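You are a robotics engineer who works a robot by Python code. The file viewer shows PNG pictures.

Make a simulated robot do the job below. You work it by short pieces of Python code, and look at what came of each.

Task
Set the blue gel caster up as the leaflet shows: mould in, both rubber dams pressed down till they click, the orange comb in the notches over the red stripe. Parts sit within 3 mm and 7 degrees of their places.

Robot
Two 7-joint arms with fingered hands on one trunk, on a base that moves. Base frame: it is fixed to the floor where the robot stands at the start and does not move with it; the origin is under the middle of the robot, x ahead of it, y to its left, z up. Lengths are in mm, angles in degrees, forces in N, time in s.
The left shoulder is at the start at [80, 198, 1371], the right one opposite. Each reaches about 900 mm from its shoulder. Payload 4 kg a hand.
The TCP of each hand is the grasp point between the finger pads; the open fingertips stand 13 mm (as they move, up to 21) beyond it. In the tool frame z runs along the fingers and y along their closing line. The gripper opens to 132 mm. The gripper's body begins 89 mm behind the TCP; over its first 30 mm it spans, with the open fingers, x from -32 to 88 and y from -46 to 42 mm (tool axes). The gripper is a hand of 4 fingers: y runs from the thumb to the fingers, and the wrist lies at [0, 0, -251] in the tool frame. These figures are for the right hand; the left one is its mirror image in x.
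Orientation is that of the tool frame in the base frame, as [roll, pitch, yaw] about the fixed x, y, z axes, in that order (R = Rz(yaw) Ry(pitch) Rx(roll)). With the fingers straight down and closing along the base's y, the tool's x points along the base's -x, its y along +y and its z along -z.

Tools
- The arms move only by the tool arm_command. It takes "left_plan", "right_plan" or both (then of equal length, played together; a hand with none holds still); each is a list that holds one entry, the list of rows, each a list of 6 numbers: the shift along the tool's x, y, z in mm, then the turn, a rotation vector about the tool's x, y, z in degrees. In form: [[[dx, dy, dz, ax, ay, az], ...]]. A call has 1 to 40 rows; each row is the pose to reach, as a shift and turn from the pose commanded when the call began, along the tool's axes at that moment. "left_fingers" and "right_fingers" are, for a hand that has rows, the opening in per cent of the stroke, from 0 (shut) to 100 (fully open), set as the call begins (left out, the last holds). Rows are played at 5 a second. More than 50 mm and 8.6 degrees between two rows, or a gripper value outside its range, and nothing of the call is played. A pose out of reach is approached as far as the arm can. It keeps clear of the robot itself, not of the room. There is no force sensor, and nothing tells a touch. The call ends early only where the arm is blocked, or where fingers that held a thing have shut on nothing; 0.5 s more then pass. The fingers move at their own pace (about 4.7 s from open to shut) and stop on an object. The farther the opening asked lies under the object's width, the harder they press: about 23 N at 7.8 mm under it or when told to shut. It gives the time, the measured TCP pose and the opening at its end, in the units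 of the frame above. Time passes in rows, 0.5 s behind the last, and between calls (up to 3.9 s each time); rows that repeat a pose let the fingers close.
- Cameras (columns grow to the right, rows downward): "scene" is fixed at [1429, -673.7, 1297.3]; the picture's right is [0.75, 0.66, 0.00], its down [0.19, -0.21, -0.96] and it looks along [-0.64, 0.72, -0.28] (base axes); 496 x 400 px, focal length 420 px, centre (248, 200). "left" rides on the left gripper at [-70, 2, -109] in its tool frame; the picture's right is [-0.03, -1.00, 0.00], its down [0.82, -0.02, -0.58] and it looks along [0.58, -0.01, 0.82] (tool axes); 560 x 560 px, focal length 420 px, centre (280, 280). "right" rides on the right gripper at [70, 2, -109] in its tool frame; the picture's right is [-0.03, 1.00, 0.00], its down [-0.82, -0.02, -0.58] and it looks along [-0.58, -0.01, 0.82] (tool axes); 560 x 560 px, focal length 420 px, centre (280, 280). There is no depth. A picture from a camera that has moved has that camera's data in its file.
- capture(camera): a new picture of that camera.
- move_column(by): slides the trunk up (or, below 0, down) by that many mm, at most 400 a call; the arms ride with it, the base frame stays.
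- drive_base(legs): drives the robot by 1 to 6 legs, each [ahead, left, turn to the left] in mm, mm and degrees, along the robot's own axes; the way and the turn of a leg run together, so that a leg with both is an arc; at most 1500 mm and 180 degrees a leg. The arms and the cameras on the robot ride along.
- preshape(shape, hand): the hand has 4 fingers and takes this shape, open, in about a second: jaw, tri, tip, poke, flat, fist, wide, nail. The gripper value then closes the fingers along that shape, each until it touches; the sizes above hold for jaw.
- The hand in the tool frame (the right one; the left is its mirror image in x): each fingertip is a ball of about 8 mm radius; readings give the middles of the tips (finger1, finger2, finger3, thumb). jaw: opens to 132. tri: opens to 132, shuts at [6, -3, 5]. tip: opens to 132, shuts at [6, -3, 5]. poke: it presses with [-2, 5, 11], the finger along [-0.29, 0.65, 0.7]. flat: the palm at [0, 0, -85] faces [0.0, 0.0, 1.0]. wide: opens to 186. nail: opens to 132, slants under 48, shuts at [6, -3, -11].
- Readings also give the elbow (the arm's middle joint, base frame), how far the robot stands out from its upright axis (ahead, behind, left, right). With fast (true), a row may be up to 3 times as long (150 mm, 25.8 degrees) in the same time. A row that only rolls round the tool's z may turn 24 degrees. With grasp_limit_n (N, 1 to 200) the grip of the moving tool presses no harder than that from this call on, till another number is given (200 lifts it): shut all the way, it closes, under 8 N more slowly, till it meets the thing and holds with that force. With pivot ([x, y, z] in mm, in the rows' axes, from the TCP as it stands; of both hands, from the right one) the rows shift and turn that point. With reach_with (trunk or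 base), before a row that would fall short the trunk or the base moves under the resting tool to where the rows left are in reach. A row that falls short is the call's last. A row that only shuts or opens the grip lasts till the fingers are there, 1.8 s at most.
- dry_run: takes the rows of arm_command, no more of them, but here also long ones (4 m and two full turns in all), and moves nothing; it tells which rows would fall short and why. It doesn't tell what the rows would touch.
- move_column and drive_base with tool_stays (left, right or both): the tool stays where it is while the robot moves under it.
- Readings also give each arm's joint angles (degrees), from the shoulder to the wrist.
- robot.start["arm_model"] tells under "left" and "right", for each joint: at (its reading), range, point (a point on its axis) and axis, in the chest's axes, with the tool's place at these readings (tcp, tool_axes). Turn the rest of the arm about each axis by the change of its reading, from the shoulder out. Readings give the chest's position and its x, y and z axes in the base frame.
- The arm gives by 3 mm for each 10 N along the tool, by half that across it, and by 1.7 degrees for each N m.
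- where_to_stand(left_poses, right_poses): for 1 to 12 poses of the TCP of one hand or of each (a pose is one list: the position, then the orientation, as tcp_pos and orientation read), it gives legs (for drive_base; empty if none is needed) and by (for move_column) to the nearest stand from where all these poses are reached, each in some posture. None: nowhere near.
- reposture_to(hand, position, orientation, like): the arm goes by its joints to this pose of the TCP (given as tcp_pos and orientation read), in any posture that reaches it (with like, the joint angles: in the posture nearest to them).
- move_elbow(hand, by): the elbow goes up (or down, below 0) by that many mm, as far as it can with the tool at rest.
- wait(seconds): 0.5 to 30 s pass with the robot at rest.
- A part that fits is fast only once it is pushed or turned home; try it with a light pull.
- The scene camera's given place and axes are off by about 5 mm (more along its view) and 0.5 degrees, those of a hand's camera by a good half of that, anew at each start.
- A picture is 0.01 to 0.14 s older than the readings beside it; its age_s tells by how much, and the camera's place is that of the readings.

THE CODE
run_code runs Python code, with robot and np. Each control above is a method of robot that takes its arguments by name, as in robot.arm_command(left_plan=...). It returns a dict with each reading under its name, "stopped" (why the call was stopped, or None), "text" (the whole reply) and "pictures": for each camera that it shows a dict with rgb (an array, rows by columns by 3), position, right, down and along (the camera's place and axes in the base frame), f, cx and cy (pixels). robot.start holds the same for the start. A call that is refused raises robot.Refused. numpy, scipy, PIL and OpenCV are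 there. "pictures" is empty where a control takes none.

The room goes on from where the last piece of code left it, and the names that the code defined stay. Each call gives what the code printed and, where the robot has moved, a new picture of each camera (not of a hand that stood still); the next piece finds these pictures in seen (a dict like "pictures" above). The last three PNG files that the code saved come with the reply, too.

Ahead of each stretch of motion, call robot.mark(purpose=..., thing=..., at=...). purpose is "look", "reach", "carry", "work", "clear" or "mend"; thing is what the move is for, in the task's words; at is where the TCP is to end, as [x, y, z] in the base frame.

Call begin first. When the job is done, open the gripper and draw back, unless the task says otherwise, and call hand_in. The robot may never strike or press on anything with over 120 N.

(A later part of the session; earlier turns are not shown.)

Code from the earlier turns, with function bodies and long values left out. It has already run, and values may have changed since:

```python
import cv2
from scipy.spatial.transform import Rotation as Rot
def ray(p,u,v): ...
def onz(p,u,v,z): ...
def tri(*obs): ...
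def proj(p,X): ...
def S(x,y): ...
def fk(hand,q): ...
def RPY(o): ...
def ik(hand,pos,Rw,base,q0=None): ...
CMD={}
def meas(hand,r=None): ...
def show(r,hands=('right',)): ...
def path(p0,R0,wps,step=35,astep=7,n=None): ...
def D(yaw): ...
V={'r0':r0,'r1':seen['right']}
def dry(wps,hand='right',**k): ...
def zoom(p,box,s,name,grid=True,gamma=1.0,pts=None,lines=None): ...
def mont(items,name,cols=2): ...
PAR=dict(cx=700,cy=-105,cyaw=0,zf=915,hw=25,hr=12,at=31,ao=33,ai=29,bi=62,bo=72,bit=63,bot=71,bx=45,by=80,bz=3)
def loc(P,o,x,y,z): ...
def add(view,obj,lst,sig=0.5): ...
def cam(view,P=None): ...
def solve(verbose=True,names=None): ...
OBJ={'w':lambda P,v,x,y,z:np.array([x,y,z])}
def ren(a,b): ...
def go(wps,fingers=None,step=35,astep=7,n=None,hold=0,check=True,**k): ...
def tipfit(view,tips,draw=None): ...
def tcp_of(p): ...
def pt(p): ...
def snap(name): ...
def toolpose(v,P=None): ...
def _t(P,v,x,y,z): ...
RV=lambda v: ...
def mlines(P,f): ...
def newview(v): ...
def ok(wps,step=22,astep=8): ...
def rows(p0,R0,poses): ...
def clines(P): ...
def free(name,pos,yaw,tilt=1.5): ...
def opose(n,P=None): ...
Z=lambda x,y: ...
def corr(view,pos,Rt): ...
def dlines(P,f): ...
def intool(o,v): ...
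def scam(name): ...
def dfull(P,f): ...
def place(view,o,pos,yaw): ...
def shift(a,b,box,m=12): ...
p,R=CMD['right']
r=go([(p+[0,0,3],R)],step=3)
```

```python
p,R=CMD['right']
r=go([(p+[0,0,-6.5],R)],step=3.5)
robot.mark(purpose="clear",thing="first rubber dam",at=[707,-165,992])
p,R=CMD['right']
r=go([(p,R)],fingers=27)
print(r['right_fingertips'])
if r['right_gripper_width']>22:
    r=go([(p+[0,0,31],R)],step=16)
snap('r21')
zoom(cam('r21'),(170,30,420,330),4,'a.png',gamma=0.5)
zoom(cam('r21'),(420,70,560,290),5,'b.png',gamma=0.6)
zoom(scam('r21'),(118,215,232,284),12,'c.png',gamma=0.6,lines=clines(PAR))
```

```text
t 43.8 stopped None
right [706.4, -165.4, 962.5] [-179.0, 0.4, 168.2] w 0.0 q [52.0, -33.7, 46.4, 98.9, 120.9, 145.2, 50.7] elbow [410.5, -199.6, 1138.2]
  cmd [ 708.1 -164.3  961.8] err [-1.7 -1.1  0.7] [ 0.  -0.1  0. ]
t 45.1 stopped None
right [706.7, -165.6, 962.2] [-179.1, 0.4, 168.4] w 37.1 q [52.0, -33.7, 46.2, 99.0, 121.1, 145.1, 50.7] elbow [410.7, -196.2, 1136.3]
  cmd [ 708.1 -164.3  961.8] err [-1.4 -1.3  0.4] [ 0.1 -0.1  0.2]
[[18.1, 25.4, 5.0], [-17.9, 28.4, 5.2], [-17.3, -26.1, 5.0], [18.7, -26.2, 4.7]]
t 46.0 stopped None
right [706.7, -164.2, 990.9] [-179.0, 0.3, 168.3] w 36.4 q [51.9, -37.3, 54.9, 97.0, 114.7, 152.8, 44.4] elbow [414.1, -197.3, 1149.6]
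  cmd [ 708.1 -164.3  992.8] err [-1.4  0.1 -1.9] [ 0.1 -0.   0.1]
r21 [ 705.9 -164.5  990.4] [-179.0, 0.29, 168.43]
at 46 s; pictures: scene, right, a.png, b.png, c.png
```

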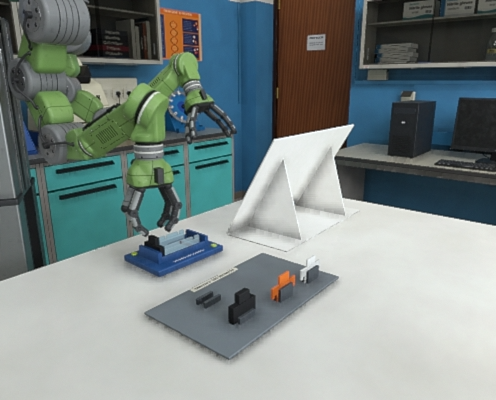

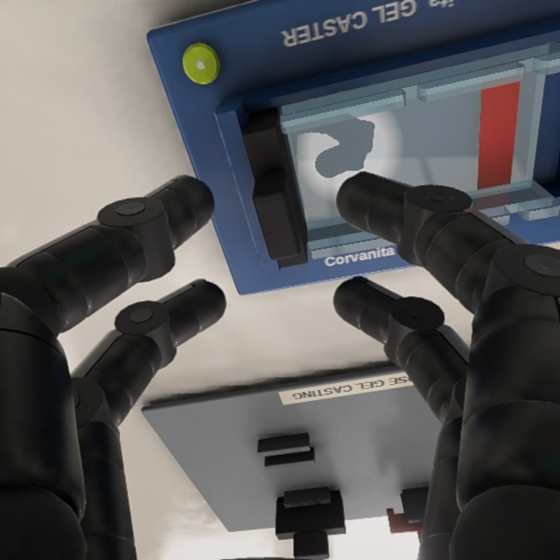

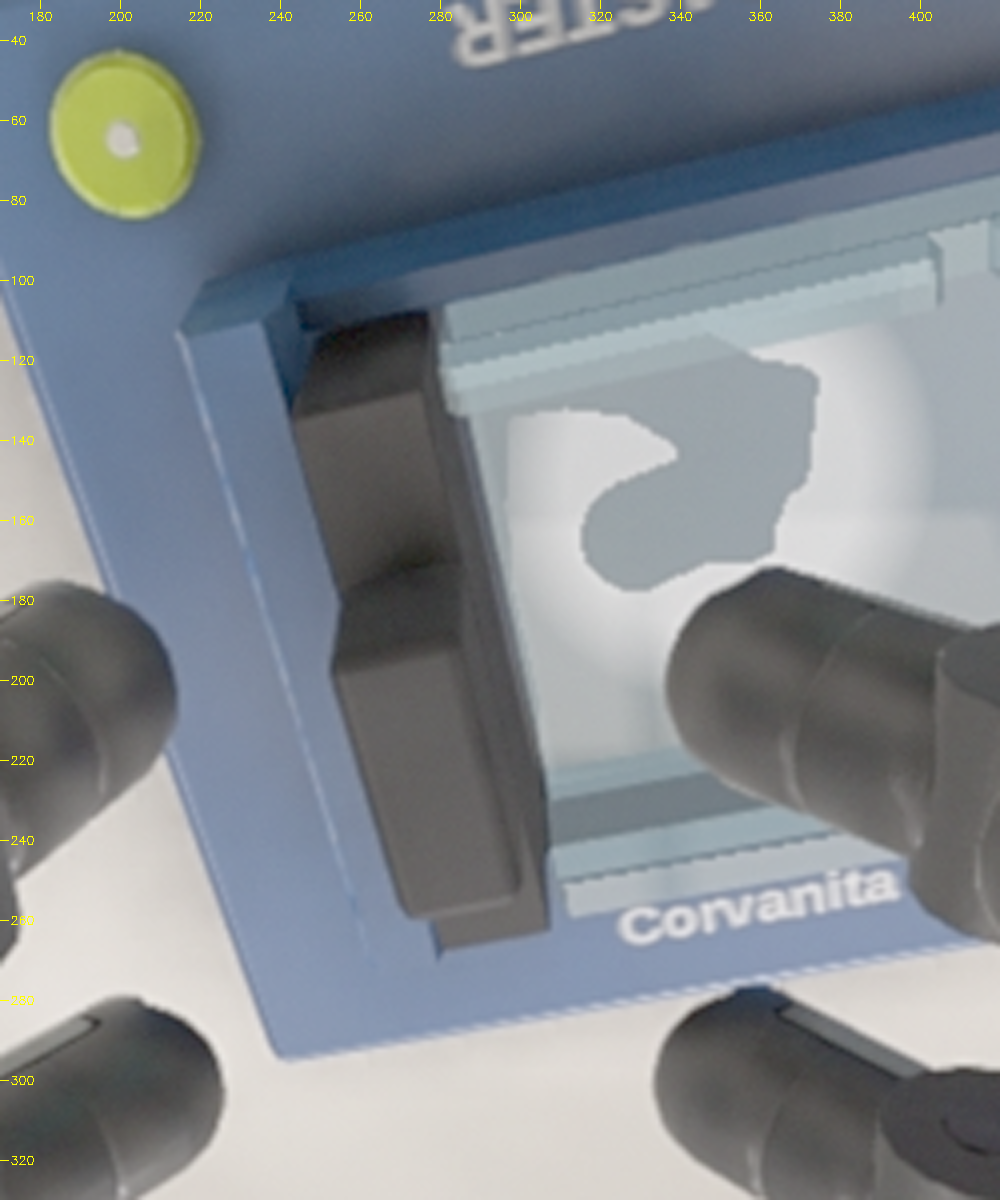

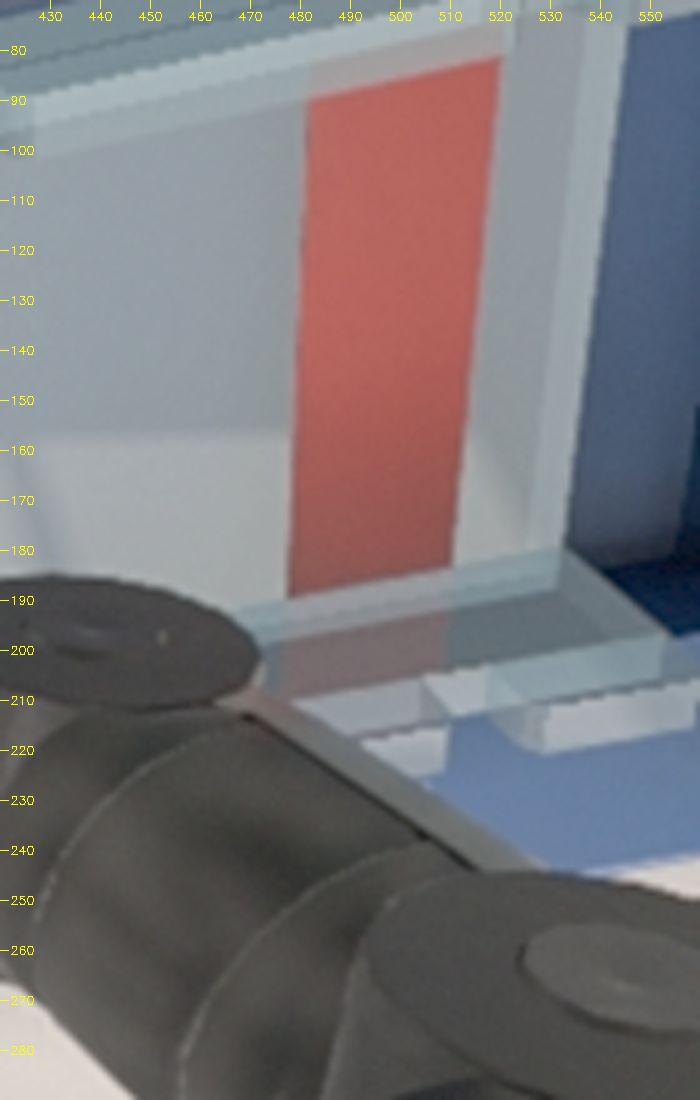

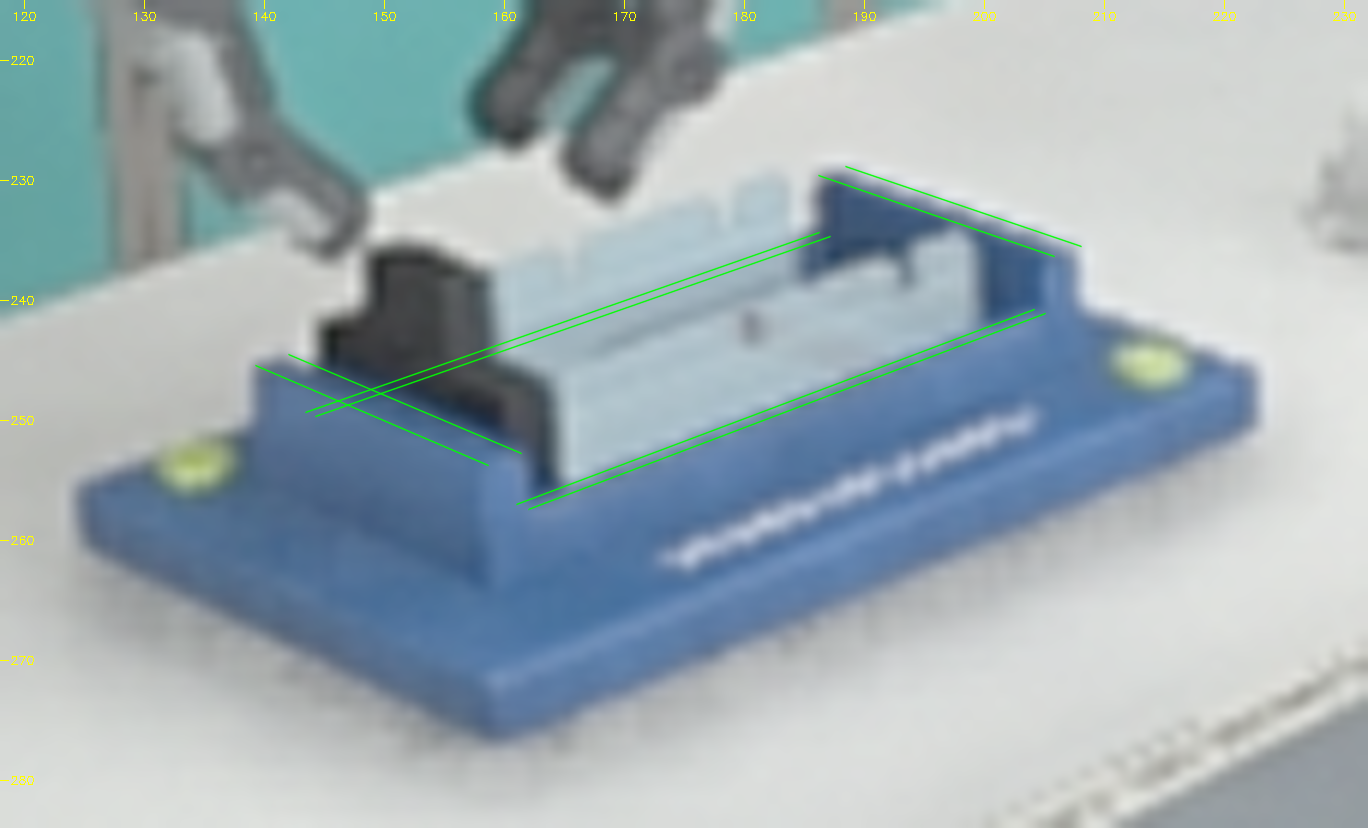

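```python
newview('r21');PAR.update(Cx=706.4,Cy=-107.9,Cyaw=-0.5);free('M2',[706,-107,918],179.4,0.1);free('dg',[706,-164,919],89.5,1)
add('r21','C',[('-bx,-by,zf+bz',200.7,65),('-at,-bot,zf+hw',214.5,114.5),('-at,-bit,zf+hw',235.2,110),('at,-bit,zf+hw',280,270.5),('aib,bi,zf',555,180.5)])
add('r21','M2',[('-mi,ys2,mf',477.3,189.7),('-mi,ys1,mf',510.2,183),('-mw,mlt,mh',312.5,259.6),('-mw,yn+nwt,mh',508.8,224),('-mw,yn-nwt,mh',528,221),('-mw,-mlt,mh',558.5,215.7)])
add('r21','dg',[('-dt,dw,dh',243.2,134.7),('dt,dw,dh',275.8,127.6),('-dt,-dw,dh',280.5,267.7),('dt,-dw,dh',307.5,262.2),('0,-dtw,dH',285.7,257),('0,dtw,dH',269,194.5)])
solve(names=['Cx','Cy','Cyaw','zf','M2x','M2y','M2z','M2yaw','dgx','dgy','dgz','dgyaw','dga','dgb','ex','ey','eyaw','zm'])
E=loc(PAR,'e',0,0,PAR['zm']+43.3)
robot.mark(purpose="reach",thing="second rubber dam",at=[float(x) for x in E])
Rg=RV([-0.45,0,0])@D(92.3);c=E+[1.5,2.3,3.0]
r=go([([760,-172,998],D(157)),([965,-200,998],D(96)),(c+[-4,0,36],Rg),(c+[0,0,24],Rg),(c,Rg)],step=22)
snap('r22')
zoom(cam('r22'),(150,110,410,360),5,'a.png',gamma=0.5,lines=dlines(PAR,lambda x,y,z:loc(PAR,'e',x,y,z+PAR['zm'])))
```

```text
zf=917.11±0.7 zm=908.16±0.8 ex=1006.22±0.7 ey=-207.27±0.5 eyaw=2.93±0.5 Cx=705.73±1.0 Cy=-108.59±1.0 Cyaw=0.02±0.2 M2x=705.48±1.0 M2y=-107.84±1.0 M2z=917.96±1.0 M2yaw=179.94±0.3 dgx=704.91±1.1 dgy=-164.88±1.0 dgz=918.73±1.2 dgyaw=90.07±0.2 dga=-0.28±0.5 dgb=1.04±0.5
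rms 0.572582544975172
  out r12 da 0,-dtw,dH [1.6 0.1]
t 49.7 stopped None
right [1007.2, -205.3, 956.3] [-179.8, 0.3, 92.2] w 36.1 q [60.1, 46.0, -0.2, 48.1, 141.4, 115.3, 138.7] elbow [698.4, -199.4, 1224.9]
  cmd [1007.7 -205.   954.5] err [-0.5 -0.3  1.8] [ 0.1  0.2 -0.1]
r22 [1006.9 -203.9  953.3] [-179.81, 0.31, 92.31]
at 50 s; pictures: scene, right, a.png
```

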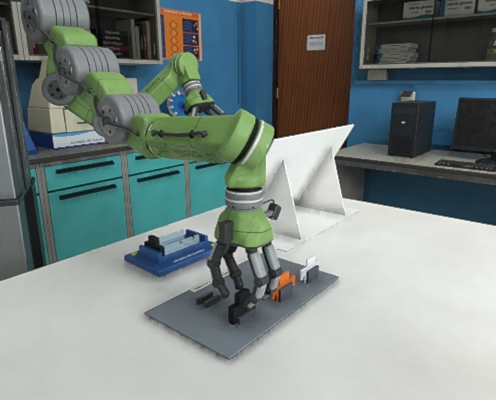

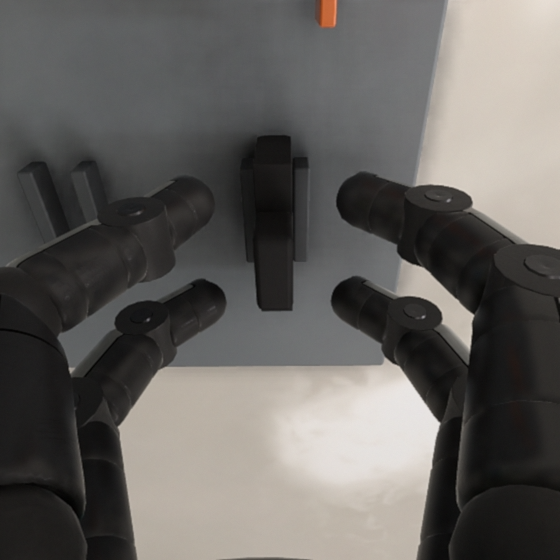

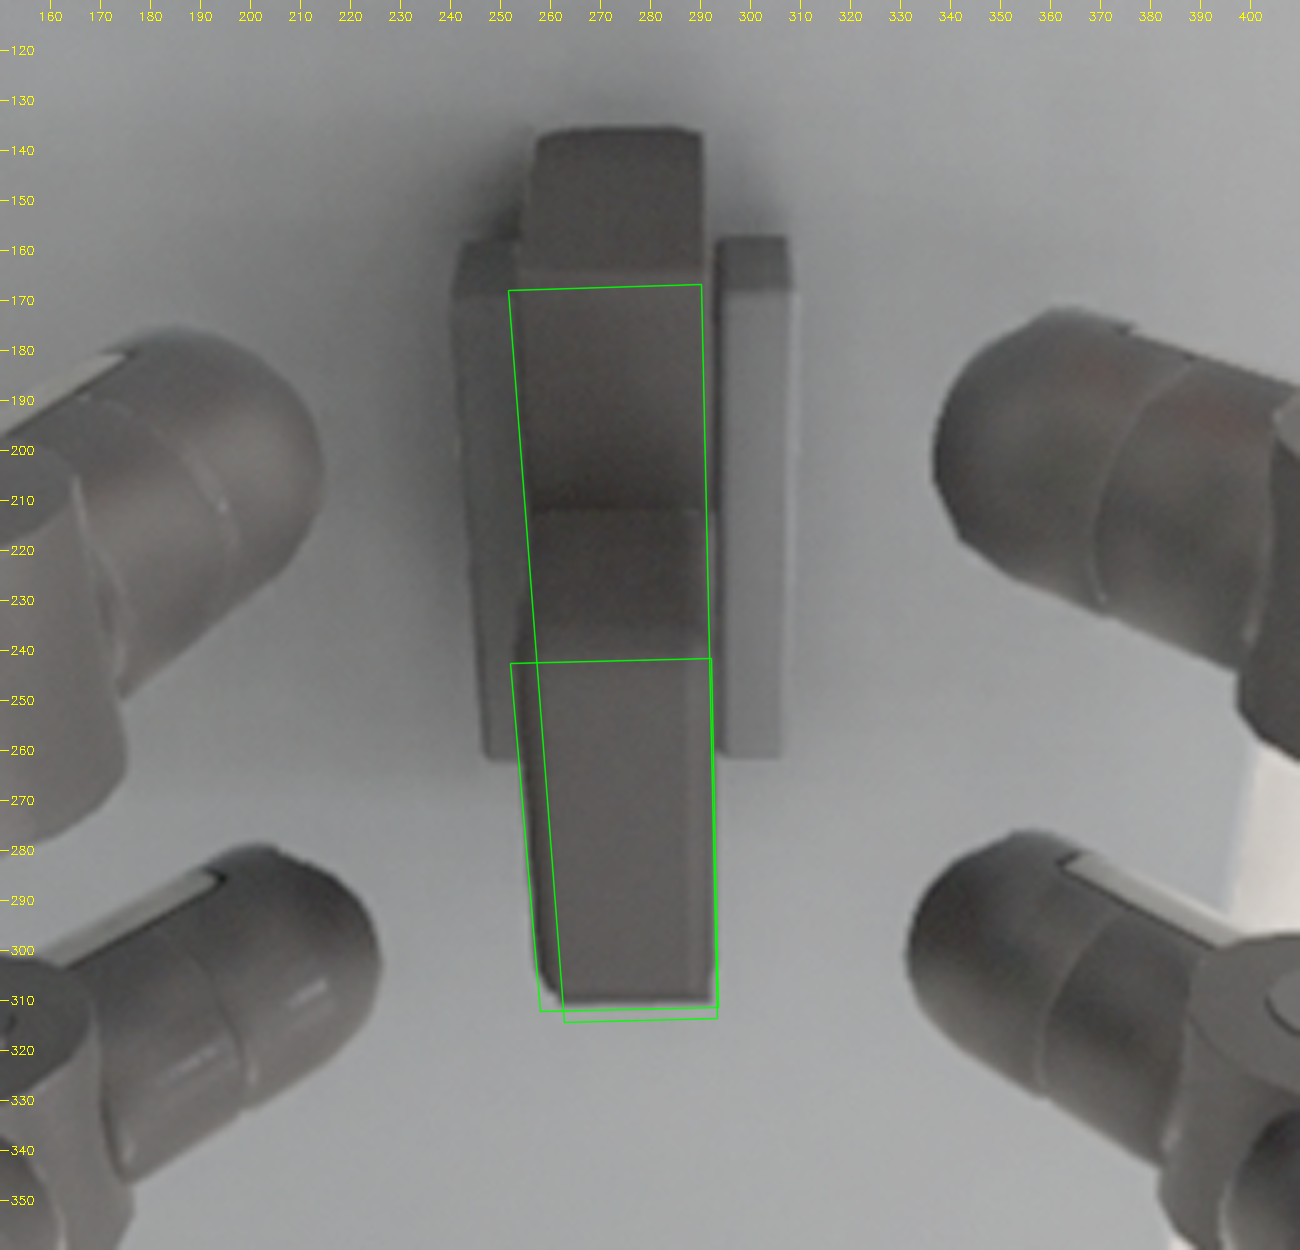

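```python
newview('r22')
add('r22','e',[('-dt,dw,zm+dh',253,164.4),('dt,dw,zm+dh',292.3,163.6),('0,dw,zm+dzb',274,135.2),('0,dtw,zm+dh',274,212),('-dt,-dw,zm+dh',261.6,310.8),('dt,-dw,zm+dh',292.4,310.6)])
solve(names=['ex','ey','eyaw','zm'])
P,R=toolpose('r22');cur=R.T@(loc(PAR,'e',0,0,PAR['zm'])-P);print(P,'dam bottom in tool',cur)
dlt=R@(cur-[0.6,1.2,43.0]);print(dlt)
if np.linalg.norm(dlt)<7:
    p,Rc=CMD['right']
    r=go([(p+dlt,Rc)],fingers=0,hold=9)
    print(r['right_fingertips']);snap('r23')
    zoom(cam('r23'),(150,110,410,360),4,'a.png',gamma=0.5)
```

```text
zm=908.04±0.8 ex=1006.08±0.5 ey=-207.13±0.5 eyaw=2.14±0.2
rms 0.5817925473941661
  out r10 e 0,dtw,zm+dh [-1.3 -0.2]
  out r12 da 0,-dtw,dH [1.6 0.1]
[1006.7 -204.6  953.8] dam bottom in tool [-2.2 -0.6 45.8]
[-1.6 -2.9 -2.8]
t 52.3 stopped None
right [1006.1, -208.5, 951.9] [-179.9, 0.4, 92.4] w 3.3 q [60.4, 45.6, -0.3, 48.3, 141.8, 114.5, 138.6] elbow [699.3, -199.6, 1220.4]
  cmd [1006.1 -207.8  951.7] err [ 0.  -0.7  0.2] [0.  0.1 0.1]
[[18.0, 7.0, 3.9], [-18.3, 6.5, 4.8], [-17.9, -10.8, 3.9], [20.5, -5.8, 3.9]]
r23 [1006.9 -208.5  950.2] [-179.91, 0.27, 92.5]
at 52 s; pictures: scene, right, a.png
```

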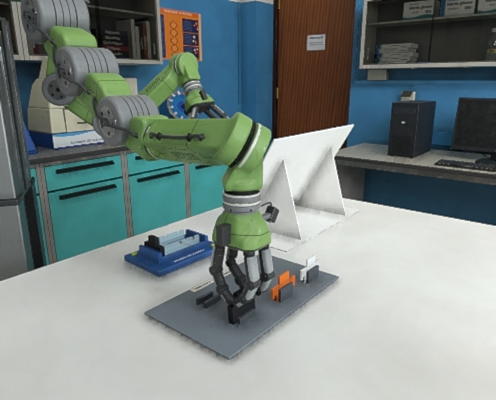

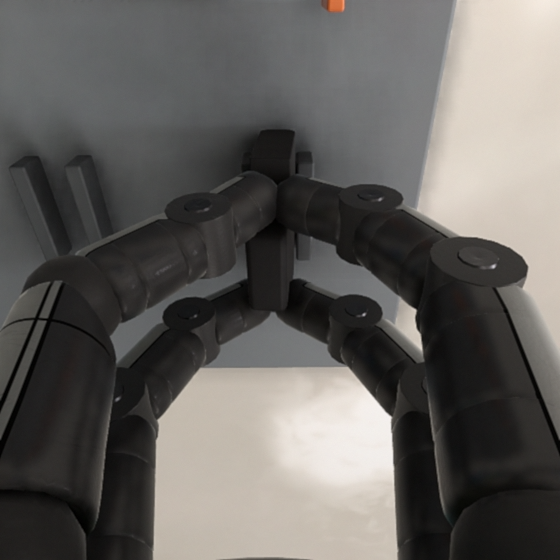

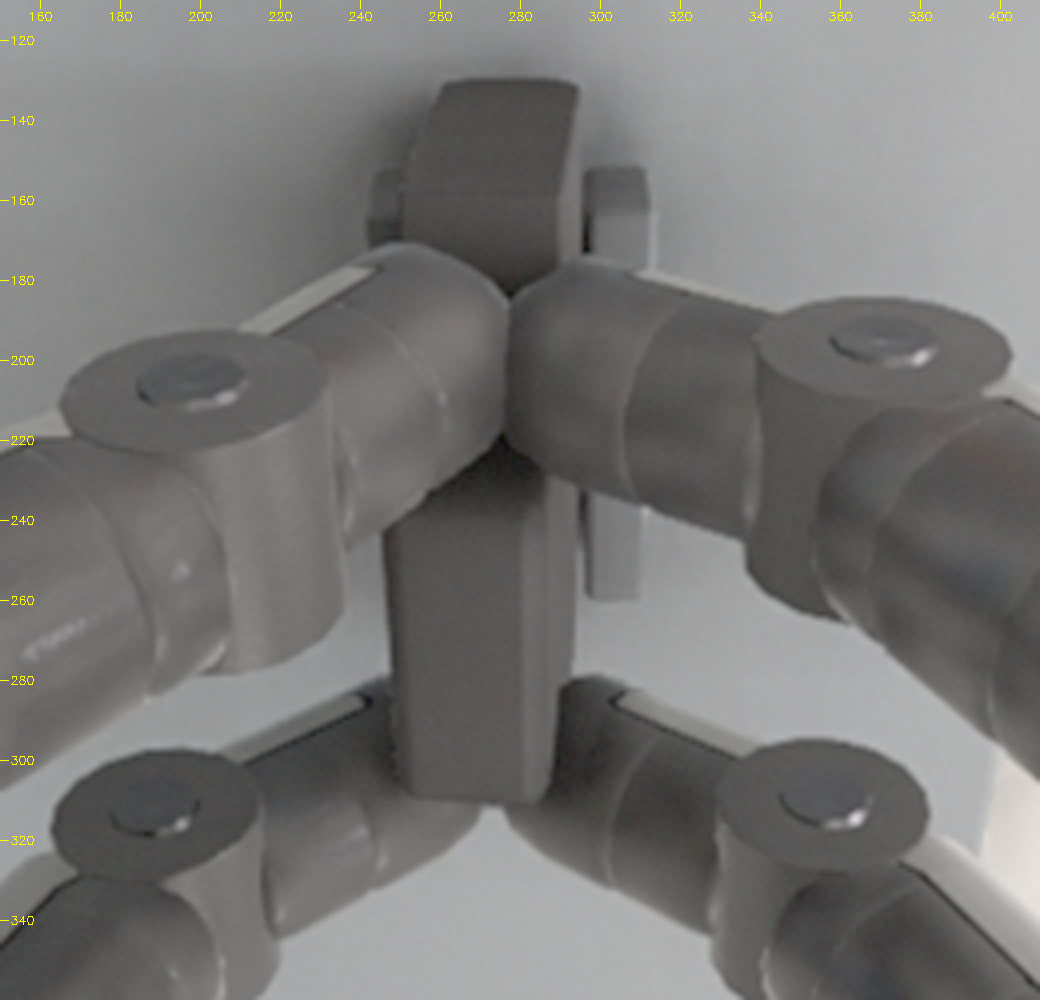

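```python
A2=loc(PAR,'C',0,56.5,PAR['zf']);print(A2)
robot.mark(purpose="carry",thing="second rubber dam",at=[float(x) for x in A2+[1,-1,43]])
p,R=CMD['right']
r=go([(p+[2.2,0,2],R),(p+[2.2,0,20],R),([980,-196,1000],D(102)),([860,-120,1000],D(145)),([760,-62,998],D(170)),([708,-53,995],D(174))],step=20,astep=7.5)
print(r['right_fingertips']);snap('r24')
zoom(cam('r24'),(180,70,400,340),5,'a.png',gamma=0.5)
zoom(cam('r24'),(0,40,400,340),3,'b.png',gamma=0.55)
zoom(scam('r24'),(165,190,232,260),12,'c.png',gamma=0.5)
```

```text
[705.7 -52.1 917. ]
t 56.8 stopped None
right [706.1, -54.2, 994.8] [179.7, -0.1, 174.0] w 3.3 q [32.1, -27.0, 48.7, 95.4, 109.8, 159.9, 53.0] elbow [451.2, -189.3, 1139.8]
  cmd [708. -53. 995.] err [-1.9 -1.2 -0.2] [ 0.3  0.1 -0. ]
[[18.0, 7.0, 3.9], [-18.3, 6.5, 4.8], [-17.9, -10.8, 3.9], [20.5, -5.8, 3.9]]
r24 [706.8 -53.1 993. ] [179.86, -0.13, 173.93]
at 57 s; pictures: scene, right, a.png, b.png, c.png
```

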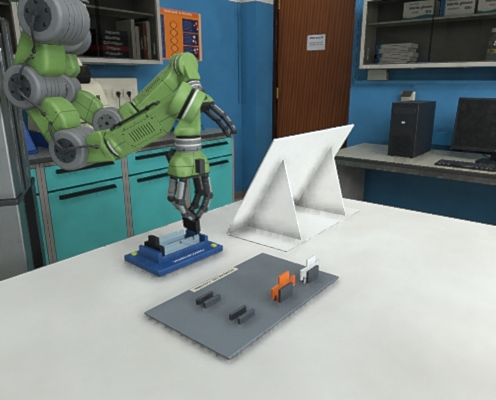

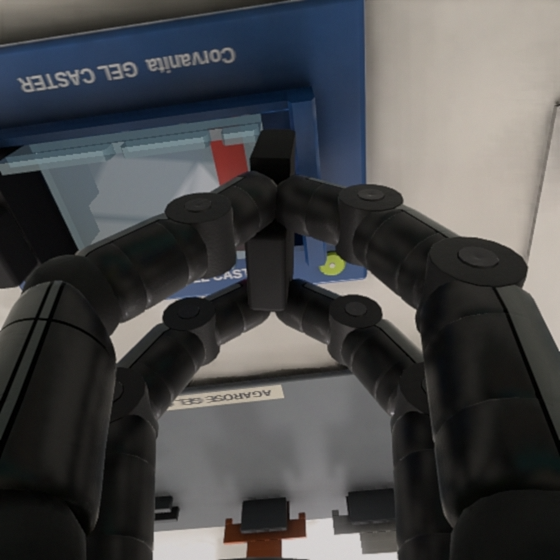

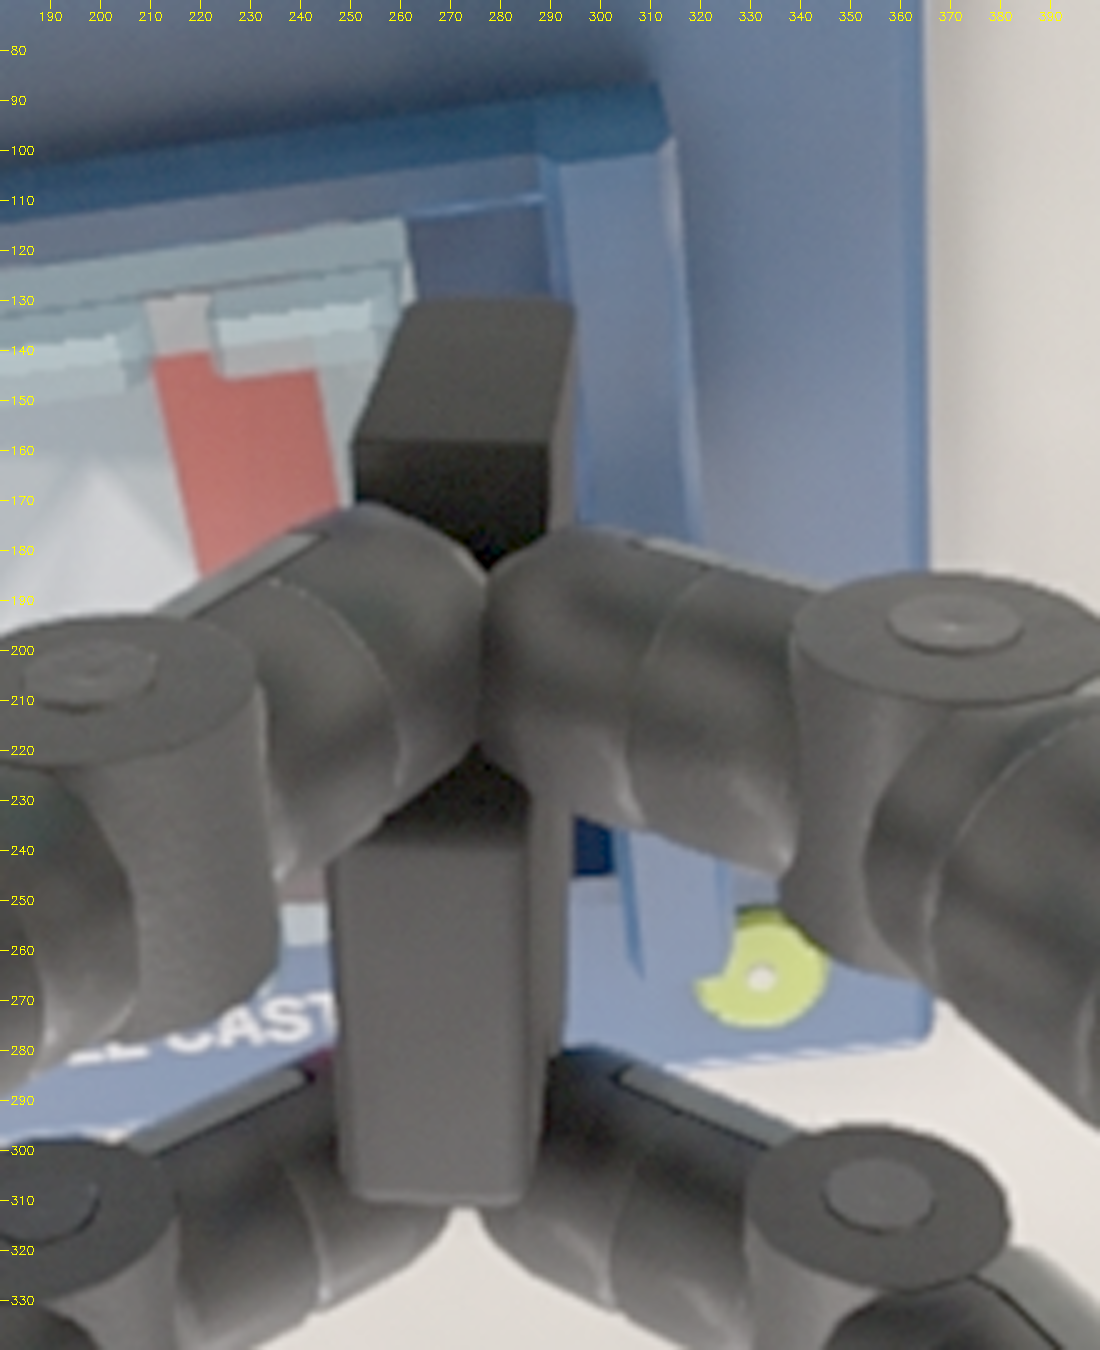

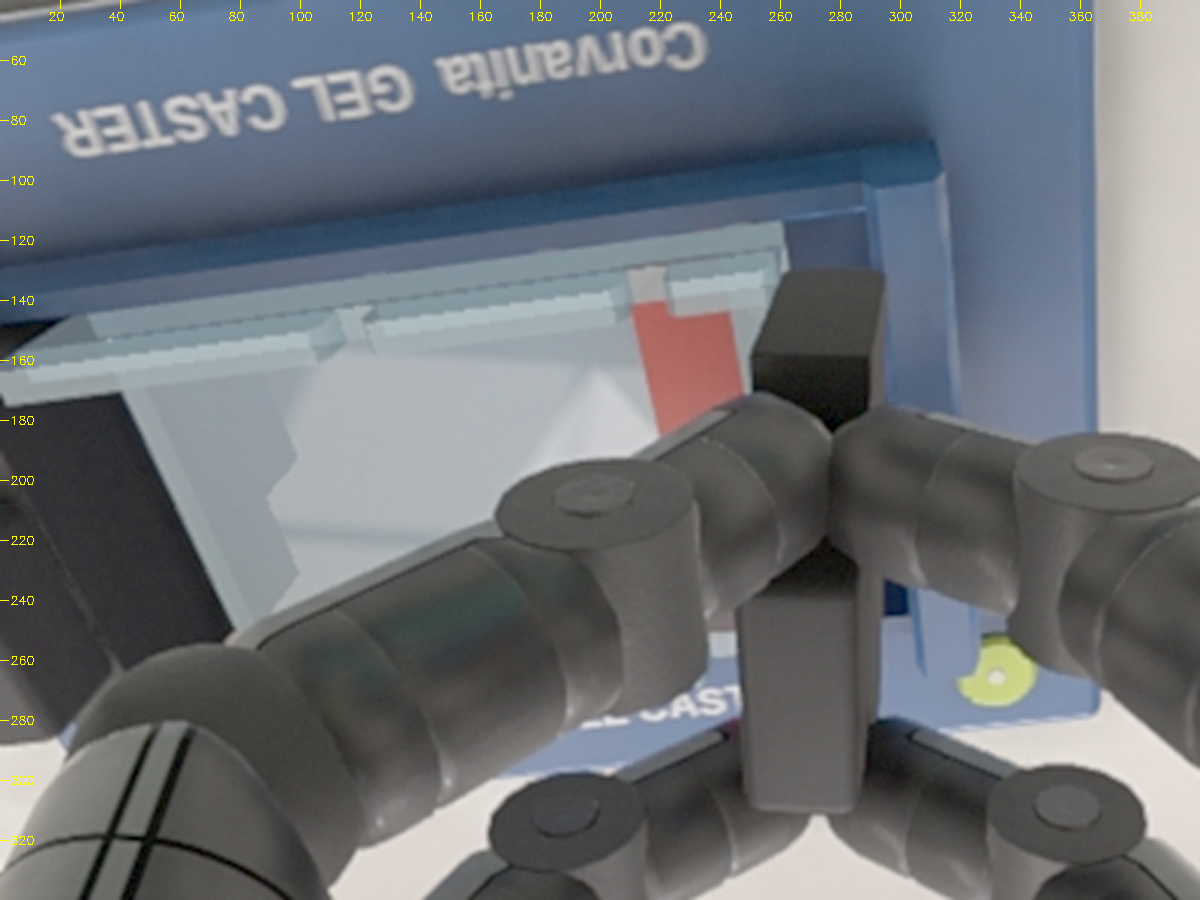

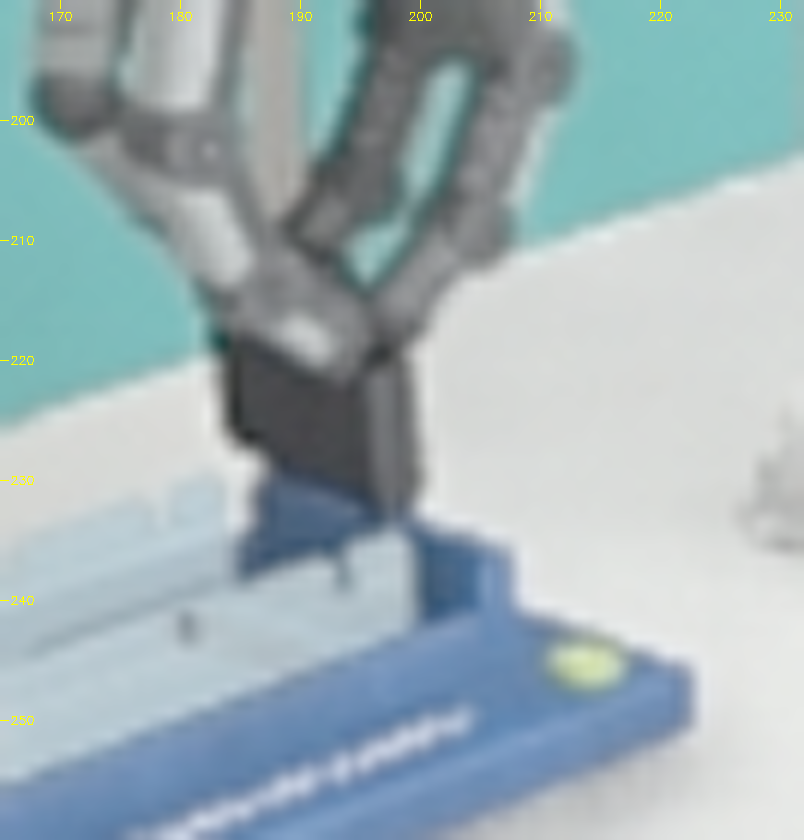

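```python
newview('r24');free('ea',[706,-53,951],84,8)
DPX=[('-dt,dw,dh',250.2,158),('dt,dw,dh',290,158.3),('0,-dtw,dH',267.7,310.5),('0,dw,dzb',278.2,129.5)]
add('r24','ea',DPX);add('r24','ea',[('0,dtw,dH',266,236.5)],1.5)
add('s','ea',[('dt,-dw,dh',199.2,218.8)],0.4)
add('r24','C',[('-at,bit,zf+hw',291.8,102.7),('-at,bot,zf+hw',314,99.8),('-at,bo,zf',311.6,86.5),('-ai,bi,zf+hr',288.5,109),('at,bit,zf+hw',308.6,266.5),('ai,bi,zf+hr',302.7,244.7),('bx,by,zf+bz',332.2,265.7)])
add('r24','M2',[('mi,mlt,mh',3,175),('mi,yn-nwt,mh',225.3,145.8),('mi,-mlt,mh',254.3,142),('mi,yn+nwt,mh',205,148.5)],1.0)
solve(names=['Cx','Cy','Cyaw','zf','M2x','M2y','M2yaw','eax','eay','eaz','eayaw','eaa','eab']);intool('ea','r24')
t=place('r24','ea',loc(PAR,'C',0,56.6,PAR['zf']+31.5),90+PAR['Cyaw']);print(t[0]-CMD['right'][0],Rot.from_matrix(t[1]@CMD['right'][1].T).as_rotvec(degrees=True))
zoom(cam('r24'),(180,70,400,340),4,'a.png',gamma=0.5,lines=clines(dict(PAR,cx=PAR['Cx'],cy=PAR['Cy'],cyaw=PAR['Cyaw']))+mlines(PAR,lambda *x:OBJ['M2'](PAR,0,*x))+dfull(PAR,lambda *x:OBJ['ea'](PAR,0,*x)))
```

```text
zf=916.98±0.7 Cx=706.58±0.8 Cy=-108.32±0.7 Cyaw=-0.15±0.1 M2x=706.31±0.8 M2y=-107.68±0.8 M2yaw=179.98±0.2 eax=704.04±0.8 eay=-52.76±0.8 eaz=952.67±1.0 eayaw=83.19±0.4 eaa=4.49±0.4 eab=-0.16±0.4
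rms 0.5970854935880733
  out r12 da 0,-dtw,dH [1.6 0.1]
  out r24 C -at,bot,zf+hw [-1.6  0.2]
tool [705.4 -53.9 992.9] [179.9  -0.2 174. ] | obj origin in tool [ 1.4  0.9 40.3] up [-0.1 -4.4] yaw 0.8
[ 2.6  4.4 -4.2] [-4.5 -0.1  6.7]
at 57 s; pictures: a.png
```

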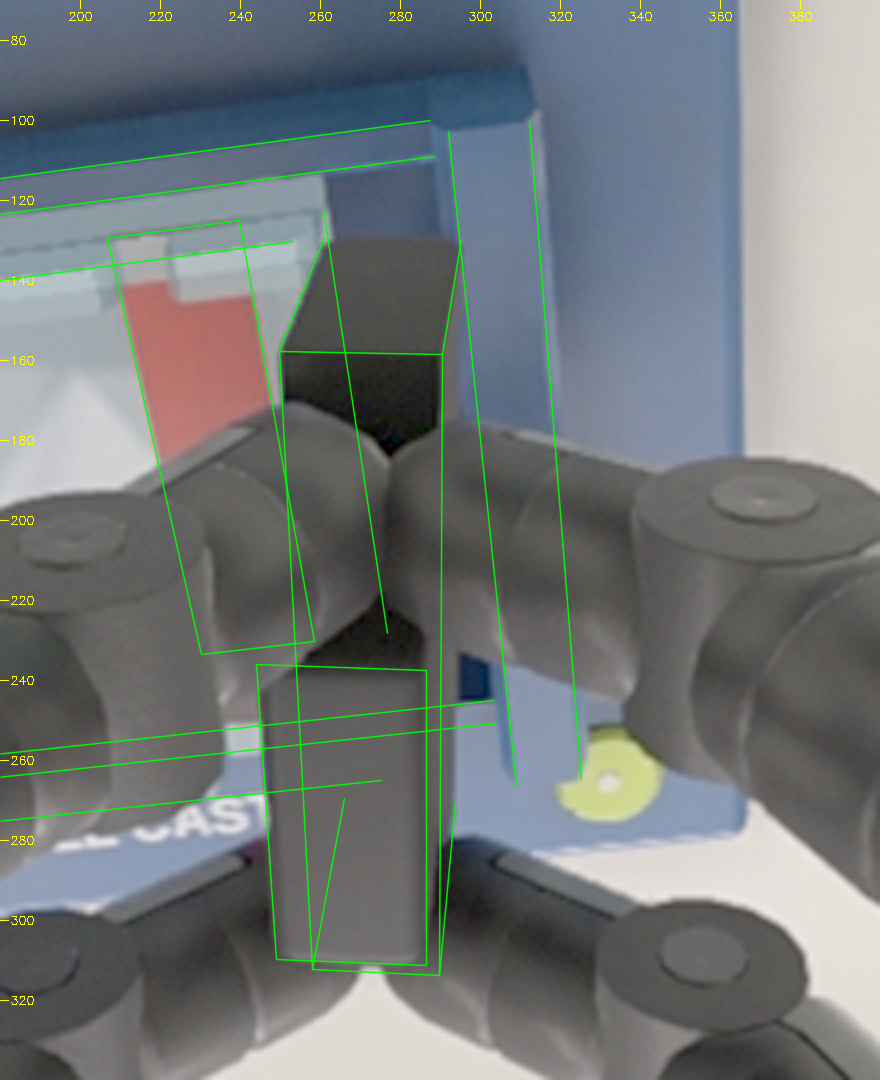

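```python
t=place('r24','ea',loc(PAR,'C',-0.5,56.4,PAR['zf']+32),90+PAR['Cyaw'])
r=go([t],astep=3)
print(r['right_fingertips']);snap('r25')
zoom(cam('r25'),(180,70,400,340),5,'a.png',gamma=0.5)
zoom(cam('r25'),(0,40,400,340),3,'b.png',gamma=0.55)
zoom(scam('r25'),(165,190,232,260),12,'c.png',gamma=0.5)
```

```text
t 58.2 stopped None
right [708.4, -50.0, 991.5] [-175.7, 0.2, -179.6] w 3.3 q [28.3, -28.3, 54.3, 88.3, 107.8, 157.0, 50.8] elbow [456.1, -183.0, 1150.0]
  cmd [710.  -48.8 991.3] err [-1.6 -1.2  0.2] [ 0.2  0.1 -0.3]
[[18.0, 7.0, 3.9], [-18.3, 6.5, 4.8], [-17.9, -10.8, 3.9], [20.5, -5.8, 3.9]]
r25 [708.  -50.1 989.5] [-175.55, 0.19, -179.44]
at 58 s; pictures: scene, right, a.png, b.png, c.png
```

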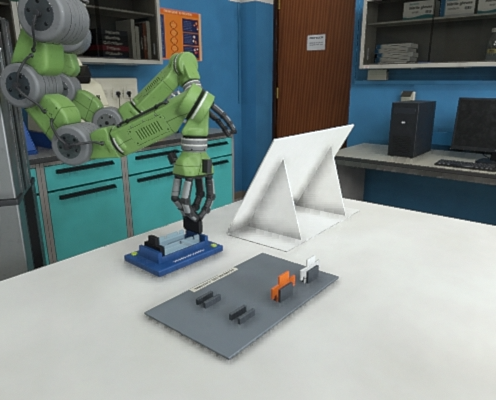

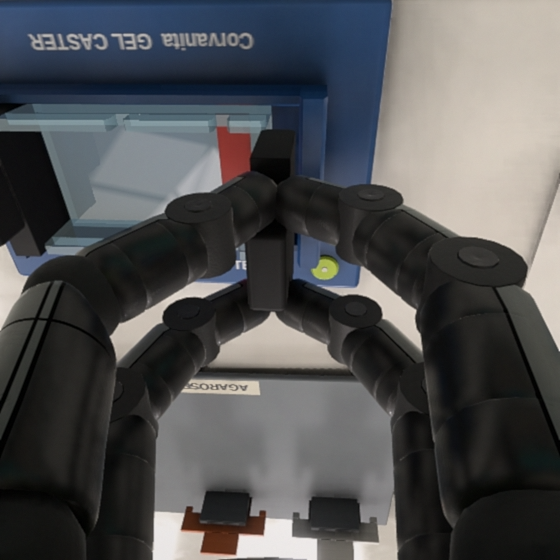

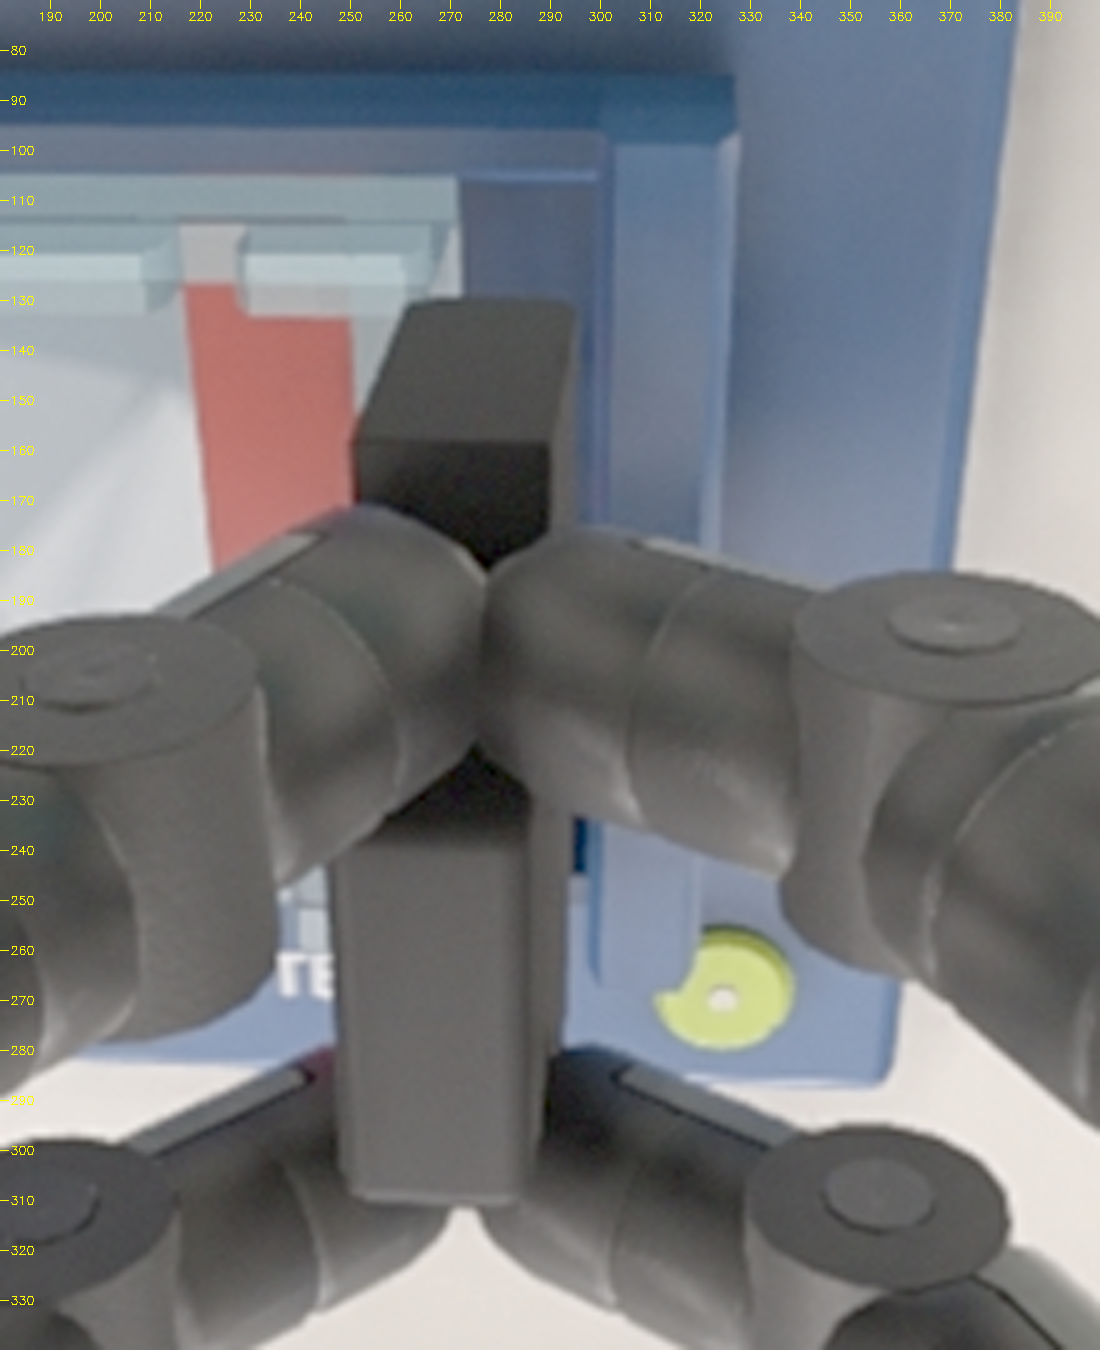

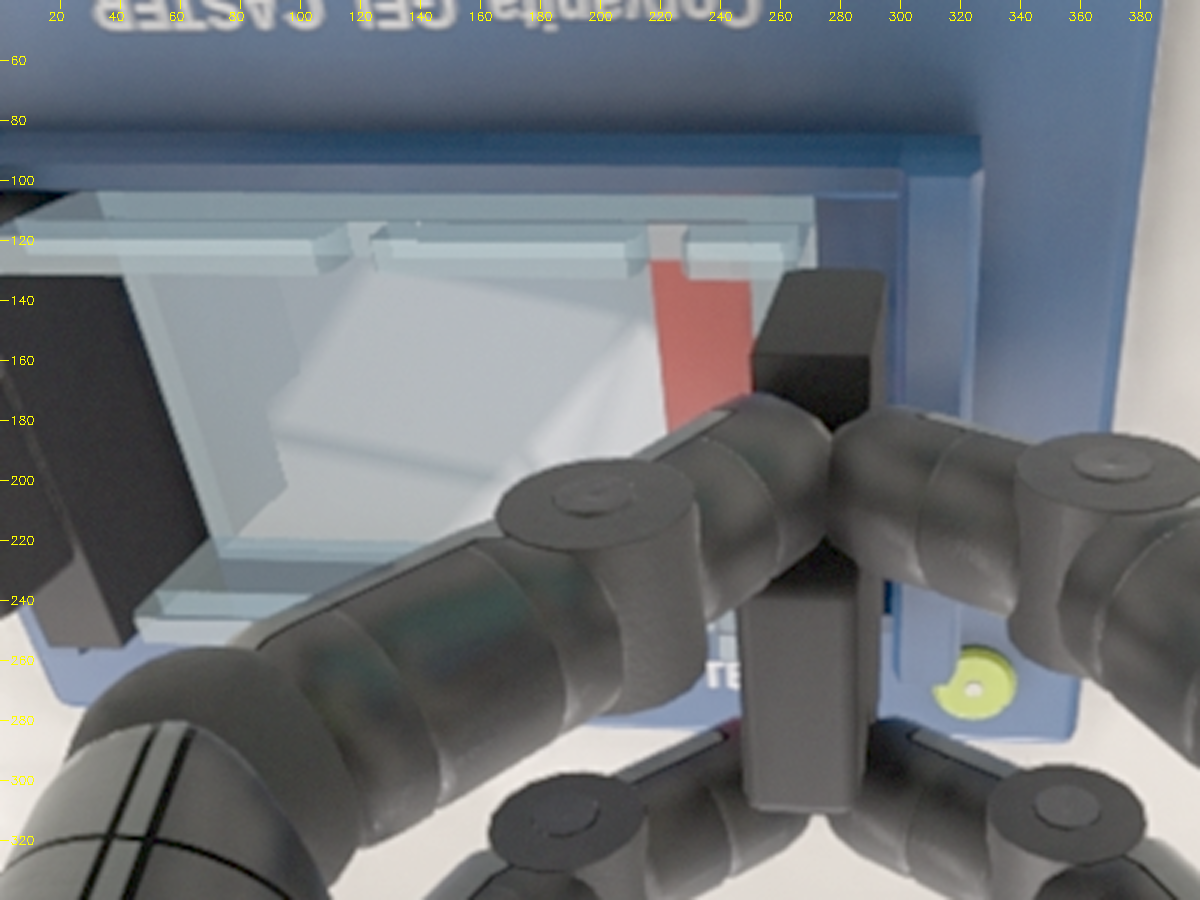

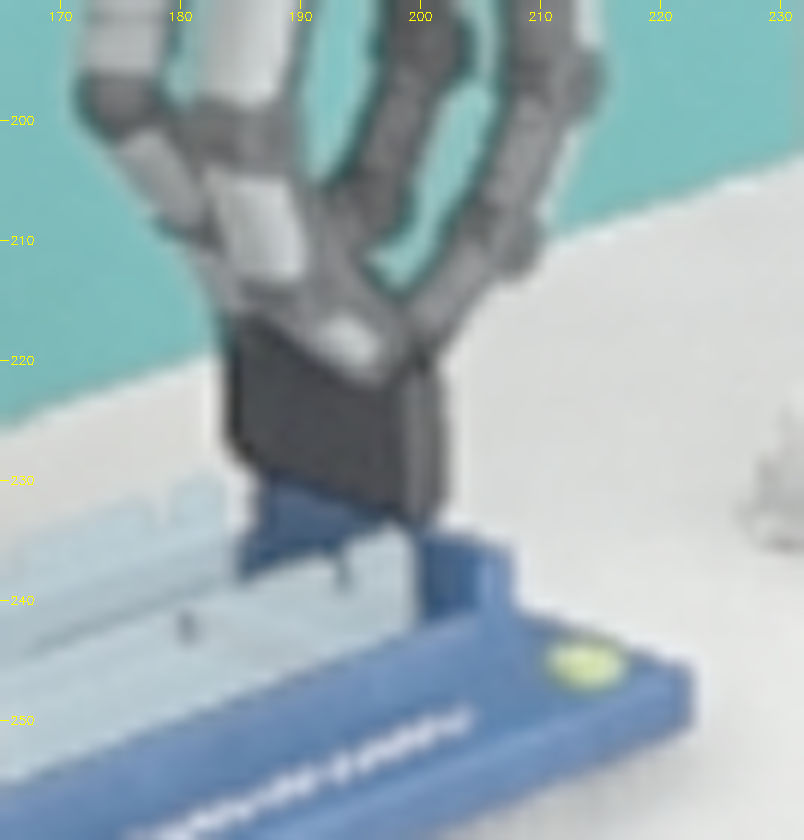

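```python
newview('r25');free('eb',[706,-52,949],90,8)
add('r25','eb',DPX);add('r25','eb',[('0,dtw,dH',266,236.5)],1.5)
add('s','eb',[('dt,-dw,dh',202,220.3)],0.4)
add('r25','C',[('-at,bit,zf+hw',302.8,98.5),('-at,bot,zf+hw',323.5,98.6),('-at,bo,zf',327,84.7),('-ai,bi,zf+hr',299.5,104.6),('at,bit,zf+hw',300.3,267.7),('ai,bi,zf+hr',297.3,245.3),('bx,by,zf+bz',324.6,269.9)])
add('r25','M2',[('-mw,mlt,mh',48,253.7),('-mi,ml,mf',70,219.5),('mi,yn-nwt,mh',229.6,133.4),('mi,yn+nwt,mh',209,133)],0.7)
add('r25','dg',[('dt,-dw,dh',40.7,255.6),('-dt,-dw,dh',15.5,255)])
solve(names=['Cx','Cy','Cyaw','zf','M2x','M2y','M2z','M2yaw','dgz','ebx','eby','ebz','ebyaw','eba','ebb']);intool('eb','r25')
t=place('r25','eb',loc(PAR,'C',-0.4,56.5,PAR['zf']+29),90+PAR['Cyaw']);print(t[0]-CMD['right'][0],Rot.from_matrix(t[1]@CMD['right'][1].T).as_rotvec(degrees=True))
if np.abs(t[0]-CMD['right'][0])[:2].max()<3:
    r=go([t,(t[0]+[0,0,-14],t[1])],step=3.5)
    print(r['right_fingertips']);snap('r26')
    zoom(cam('r26'),(180,70,400,340),5,'a.png',gamma=0.5)
    zoom(scam('r26'),(165,190,232,260),12,'c.png',gamma=0.5)
```

```text
zf=917.02±0.7 Cx=706.35±0.6 Cy=-108.54±0.6 Cyaw=-0.12±0.1 M2x=706.09±0.6 M2y=-107.87±0.6 M2z=917.71±0.8 M2yaw=179.94±0.2 dgz=918.13±1.0 ebx=706.86±0.7 eby=-52.35±0.6 ebz=949.09±1.0 ebyaw=89.69±0.4 eba=-0.09±0.4 ebb=0.08±0.4
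rms 0.5936127719900144
  out r12 da 0,-dtw,dH [1.6 0.1]
  out r24 C -at,bot,zf+hw [-1.8  0.1]
tool [708.  -50.1 989.7] [-175.5    0.2 -179.5] | obj origin in tool [ 1.3  0.9 40.6] up [-0.3 -4.4] yaw 0.8
[-0.8  0.3 -3.1] [ 0.1 -0.1  0.2]
t 59.5 stopped None
right [707.8, -50.4, 974.7] [-175.7, 0.3, -179.1] w 3.3 q [28.4, -28.6, 52.9, 87.4, 114.4, 149.5, 57.1] elbow [451.8, -186.9, 1147.4]
  cmd [709.2 -48.6 974.2] err [-1.4 -1.8  0.5] [0.1 0.1 0. ]
[[18.0, 7.0, 3.9], [-18.3, 6.5, 4.8], [-17.9, -10.8, 3.9], [20.5, -5.8, 3.9]]
r26 [709.  -49.8 973.3] [-175.7, 0.3, -179.07]
at 60 s; pictures: scene, right, a.png, c.png
```

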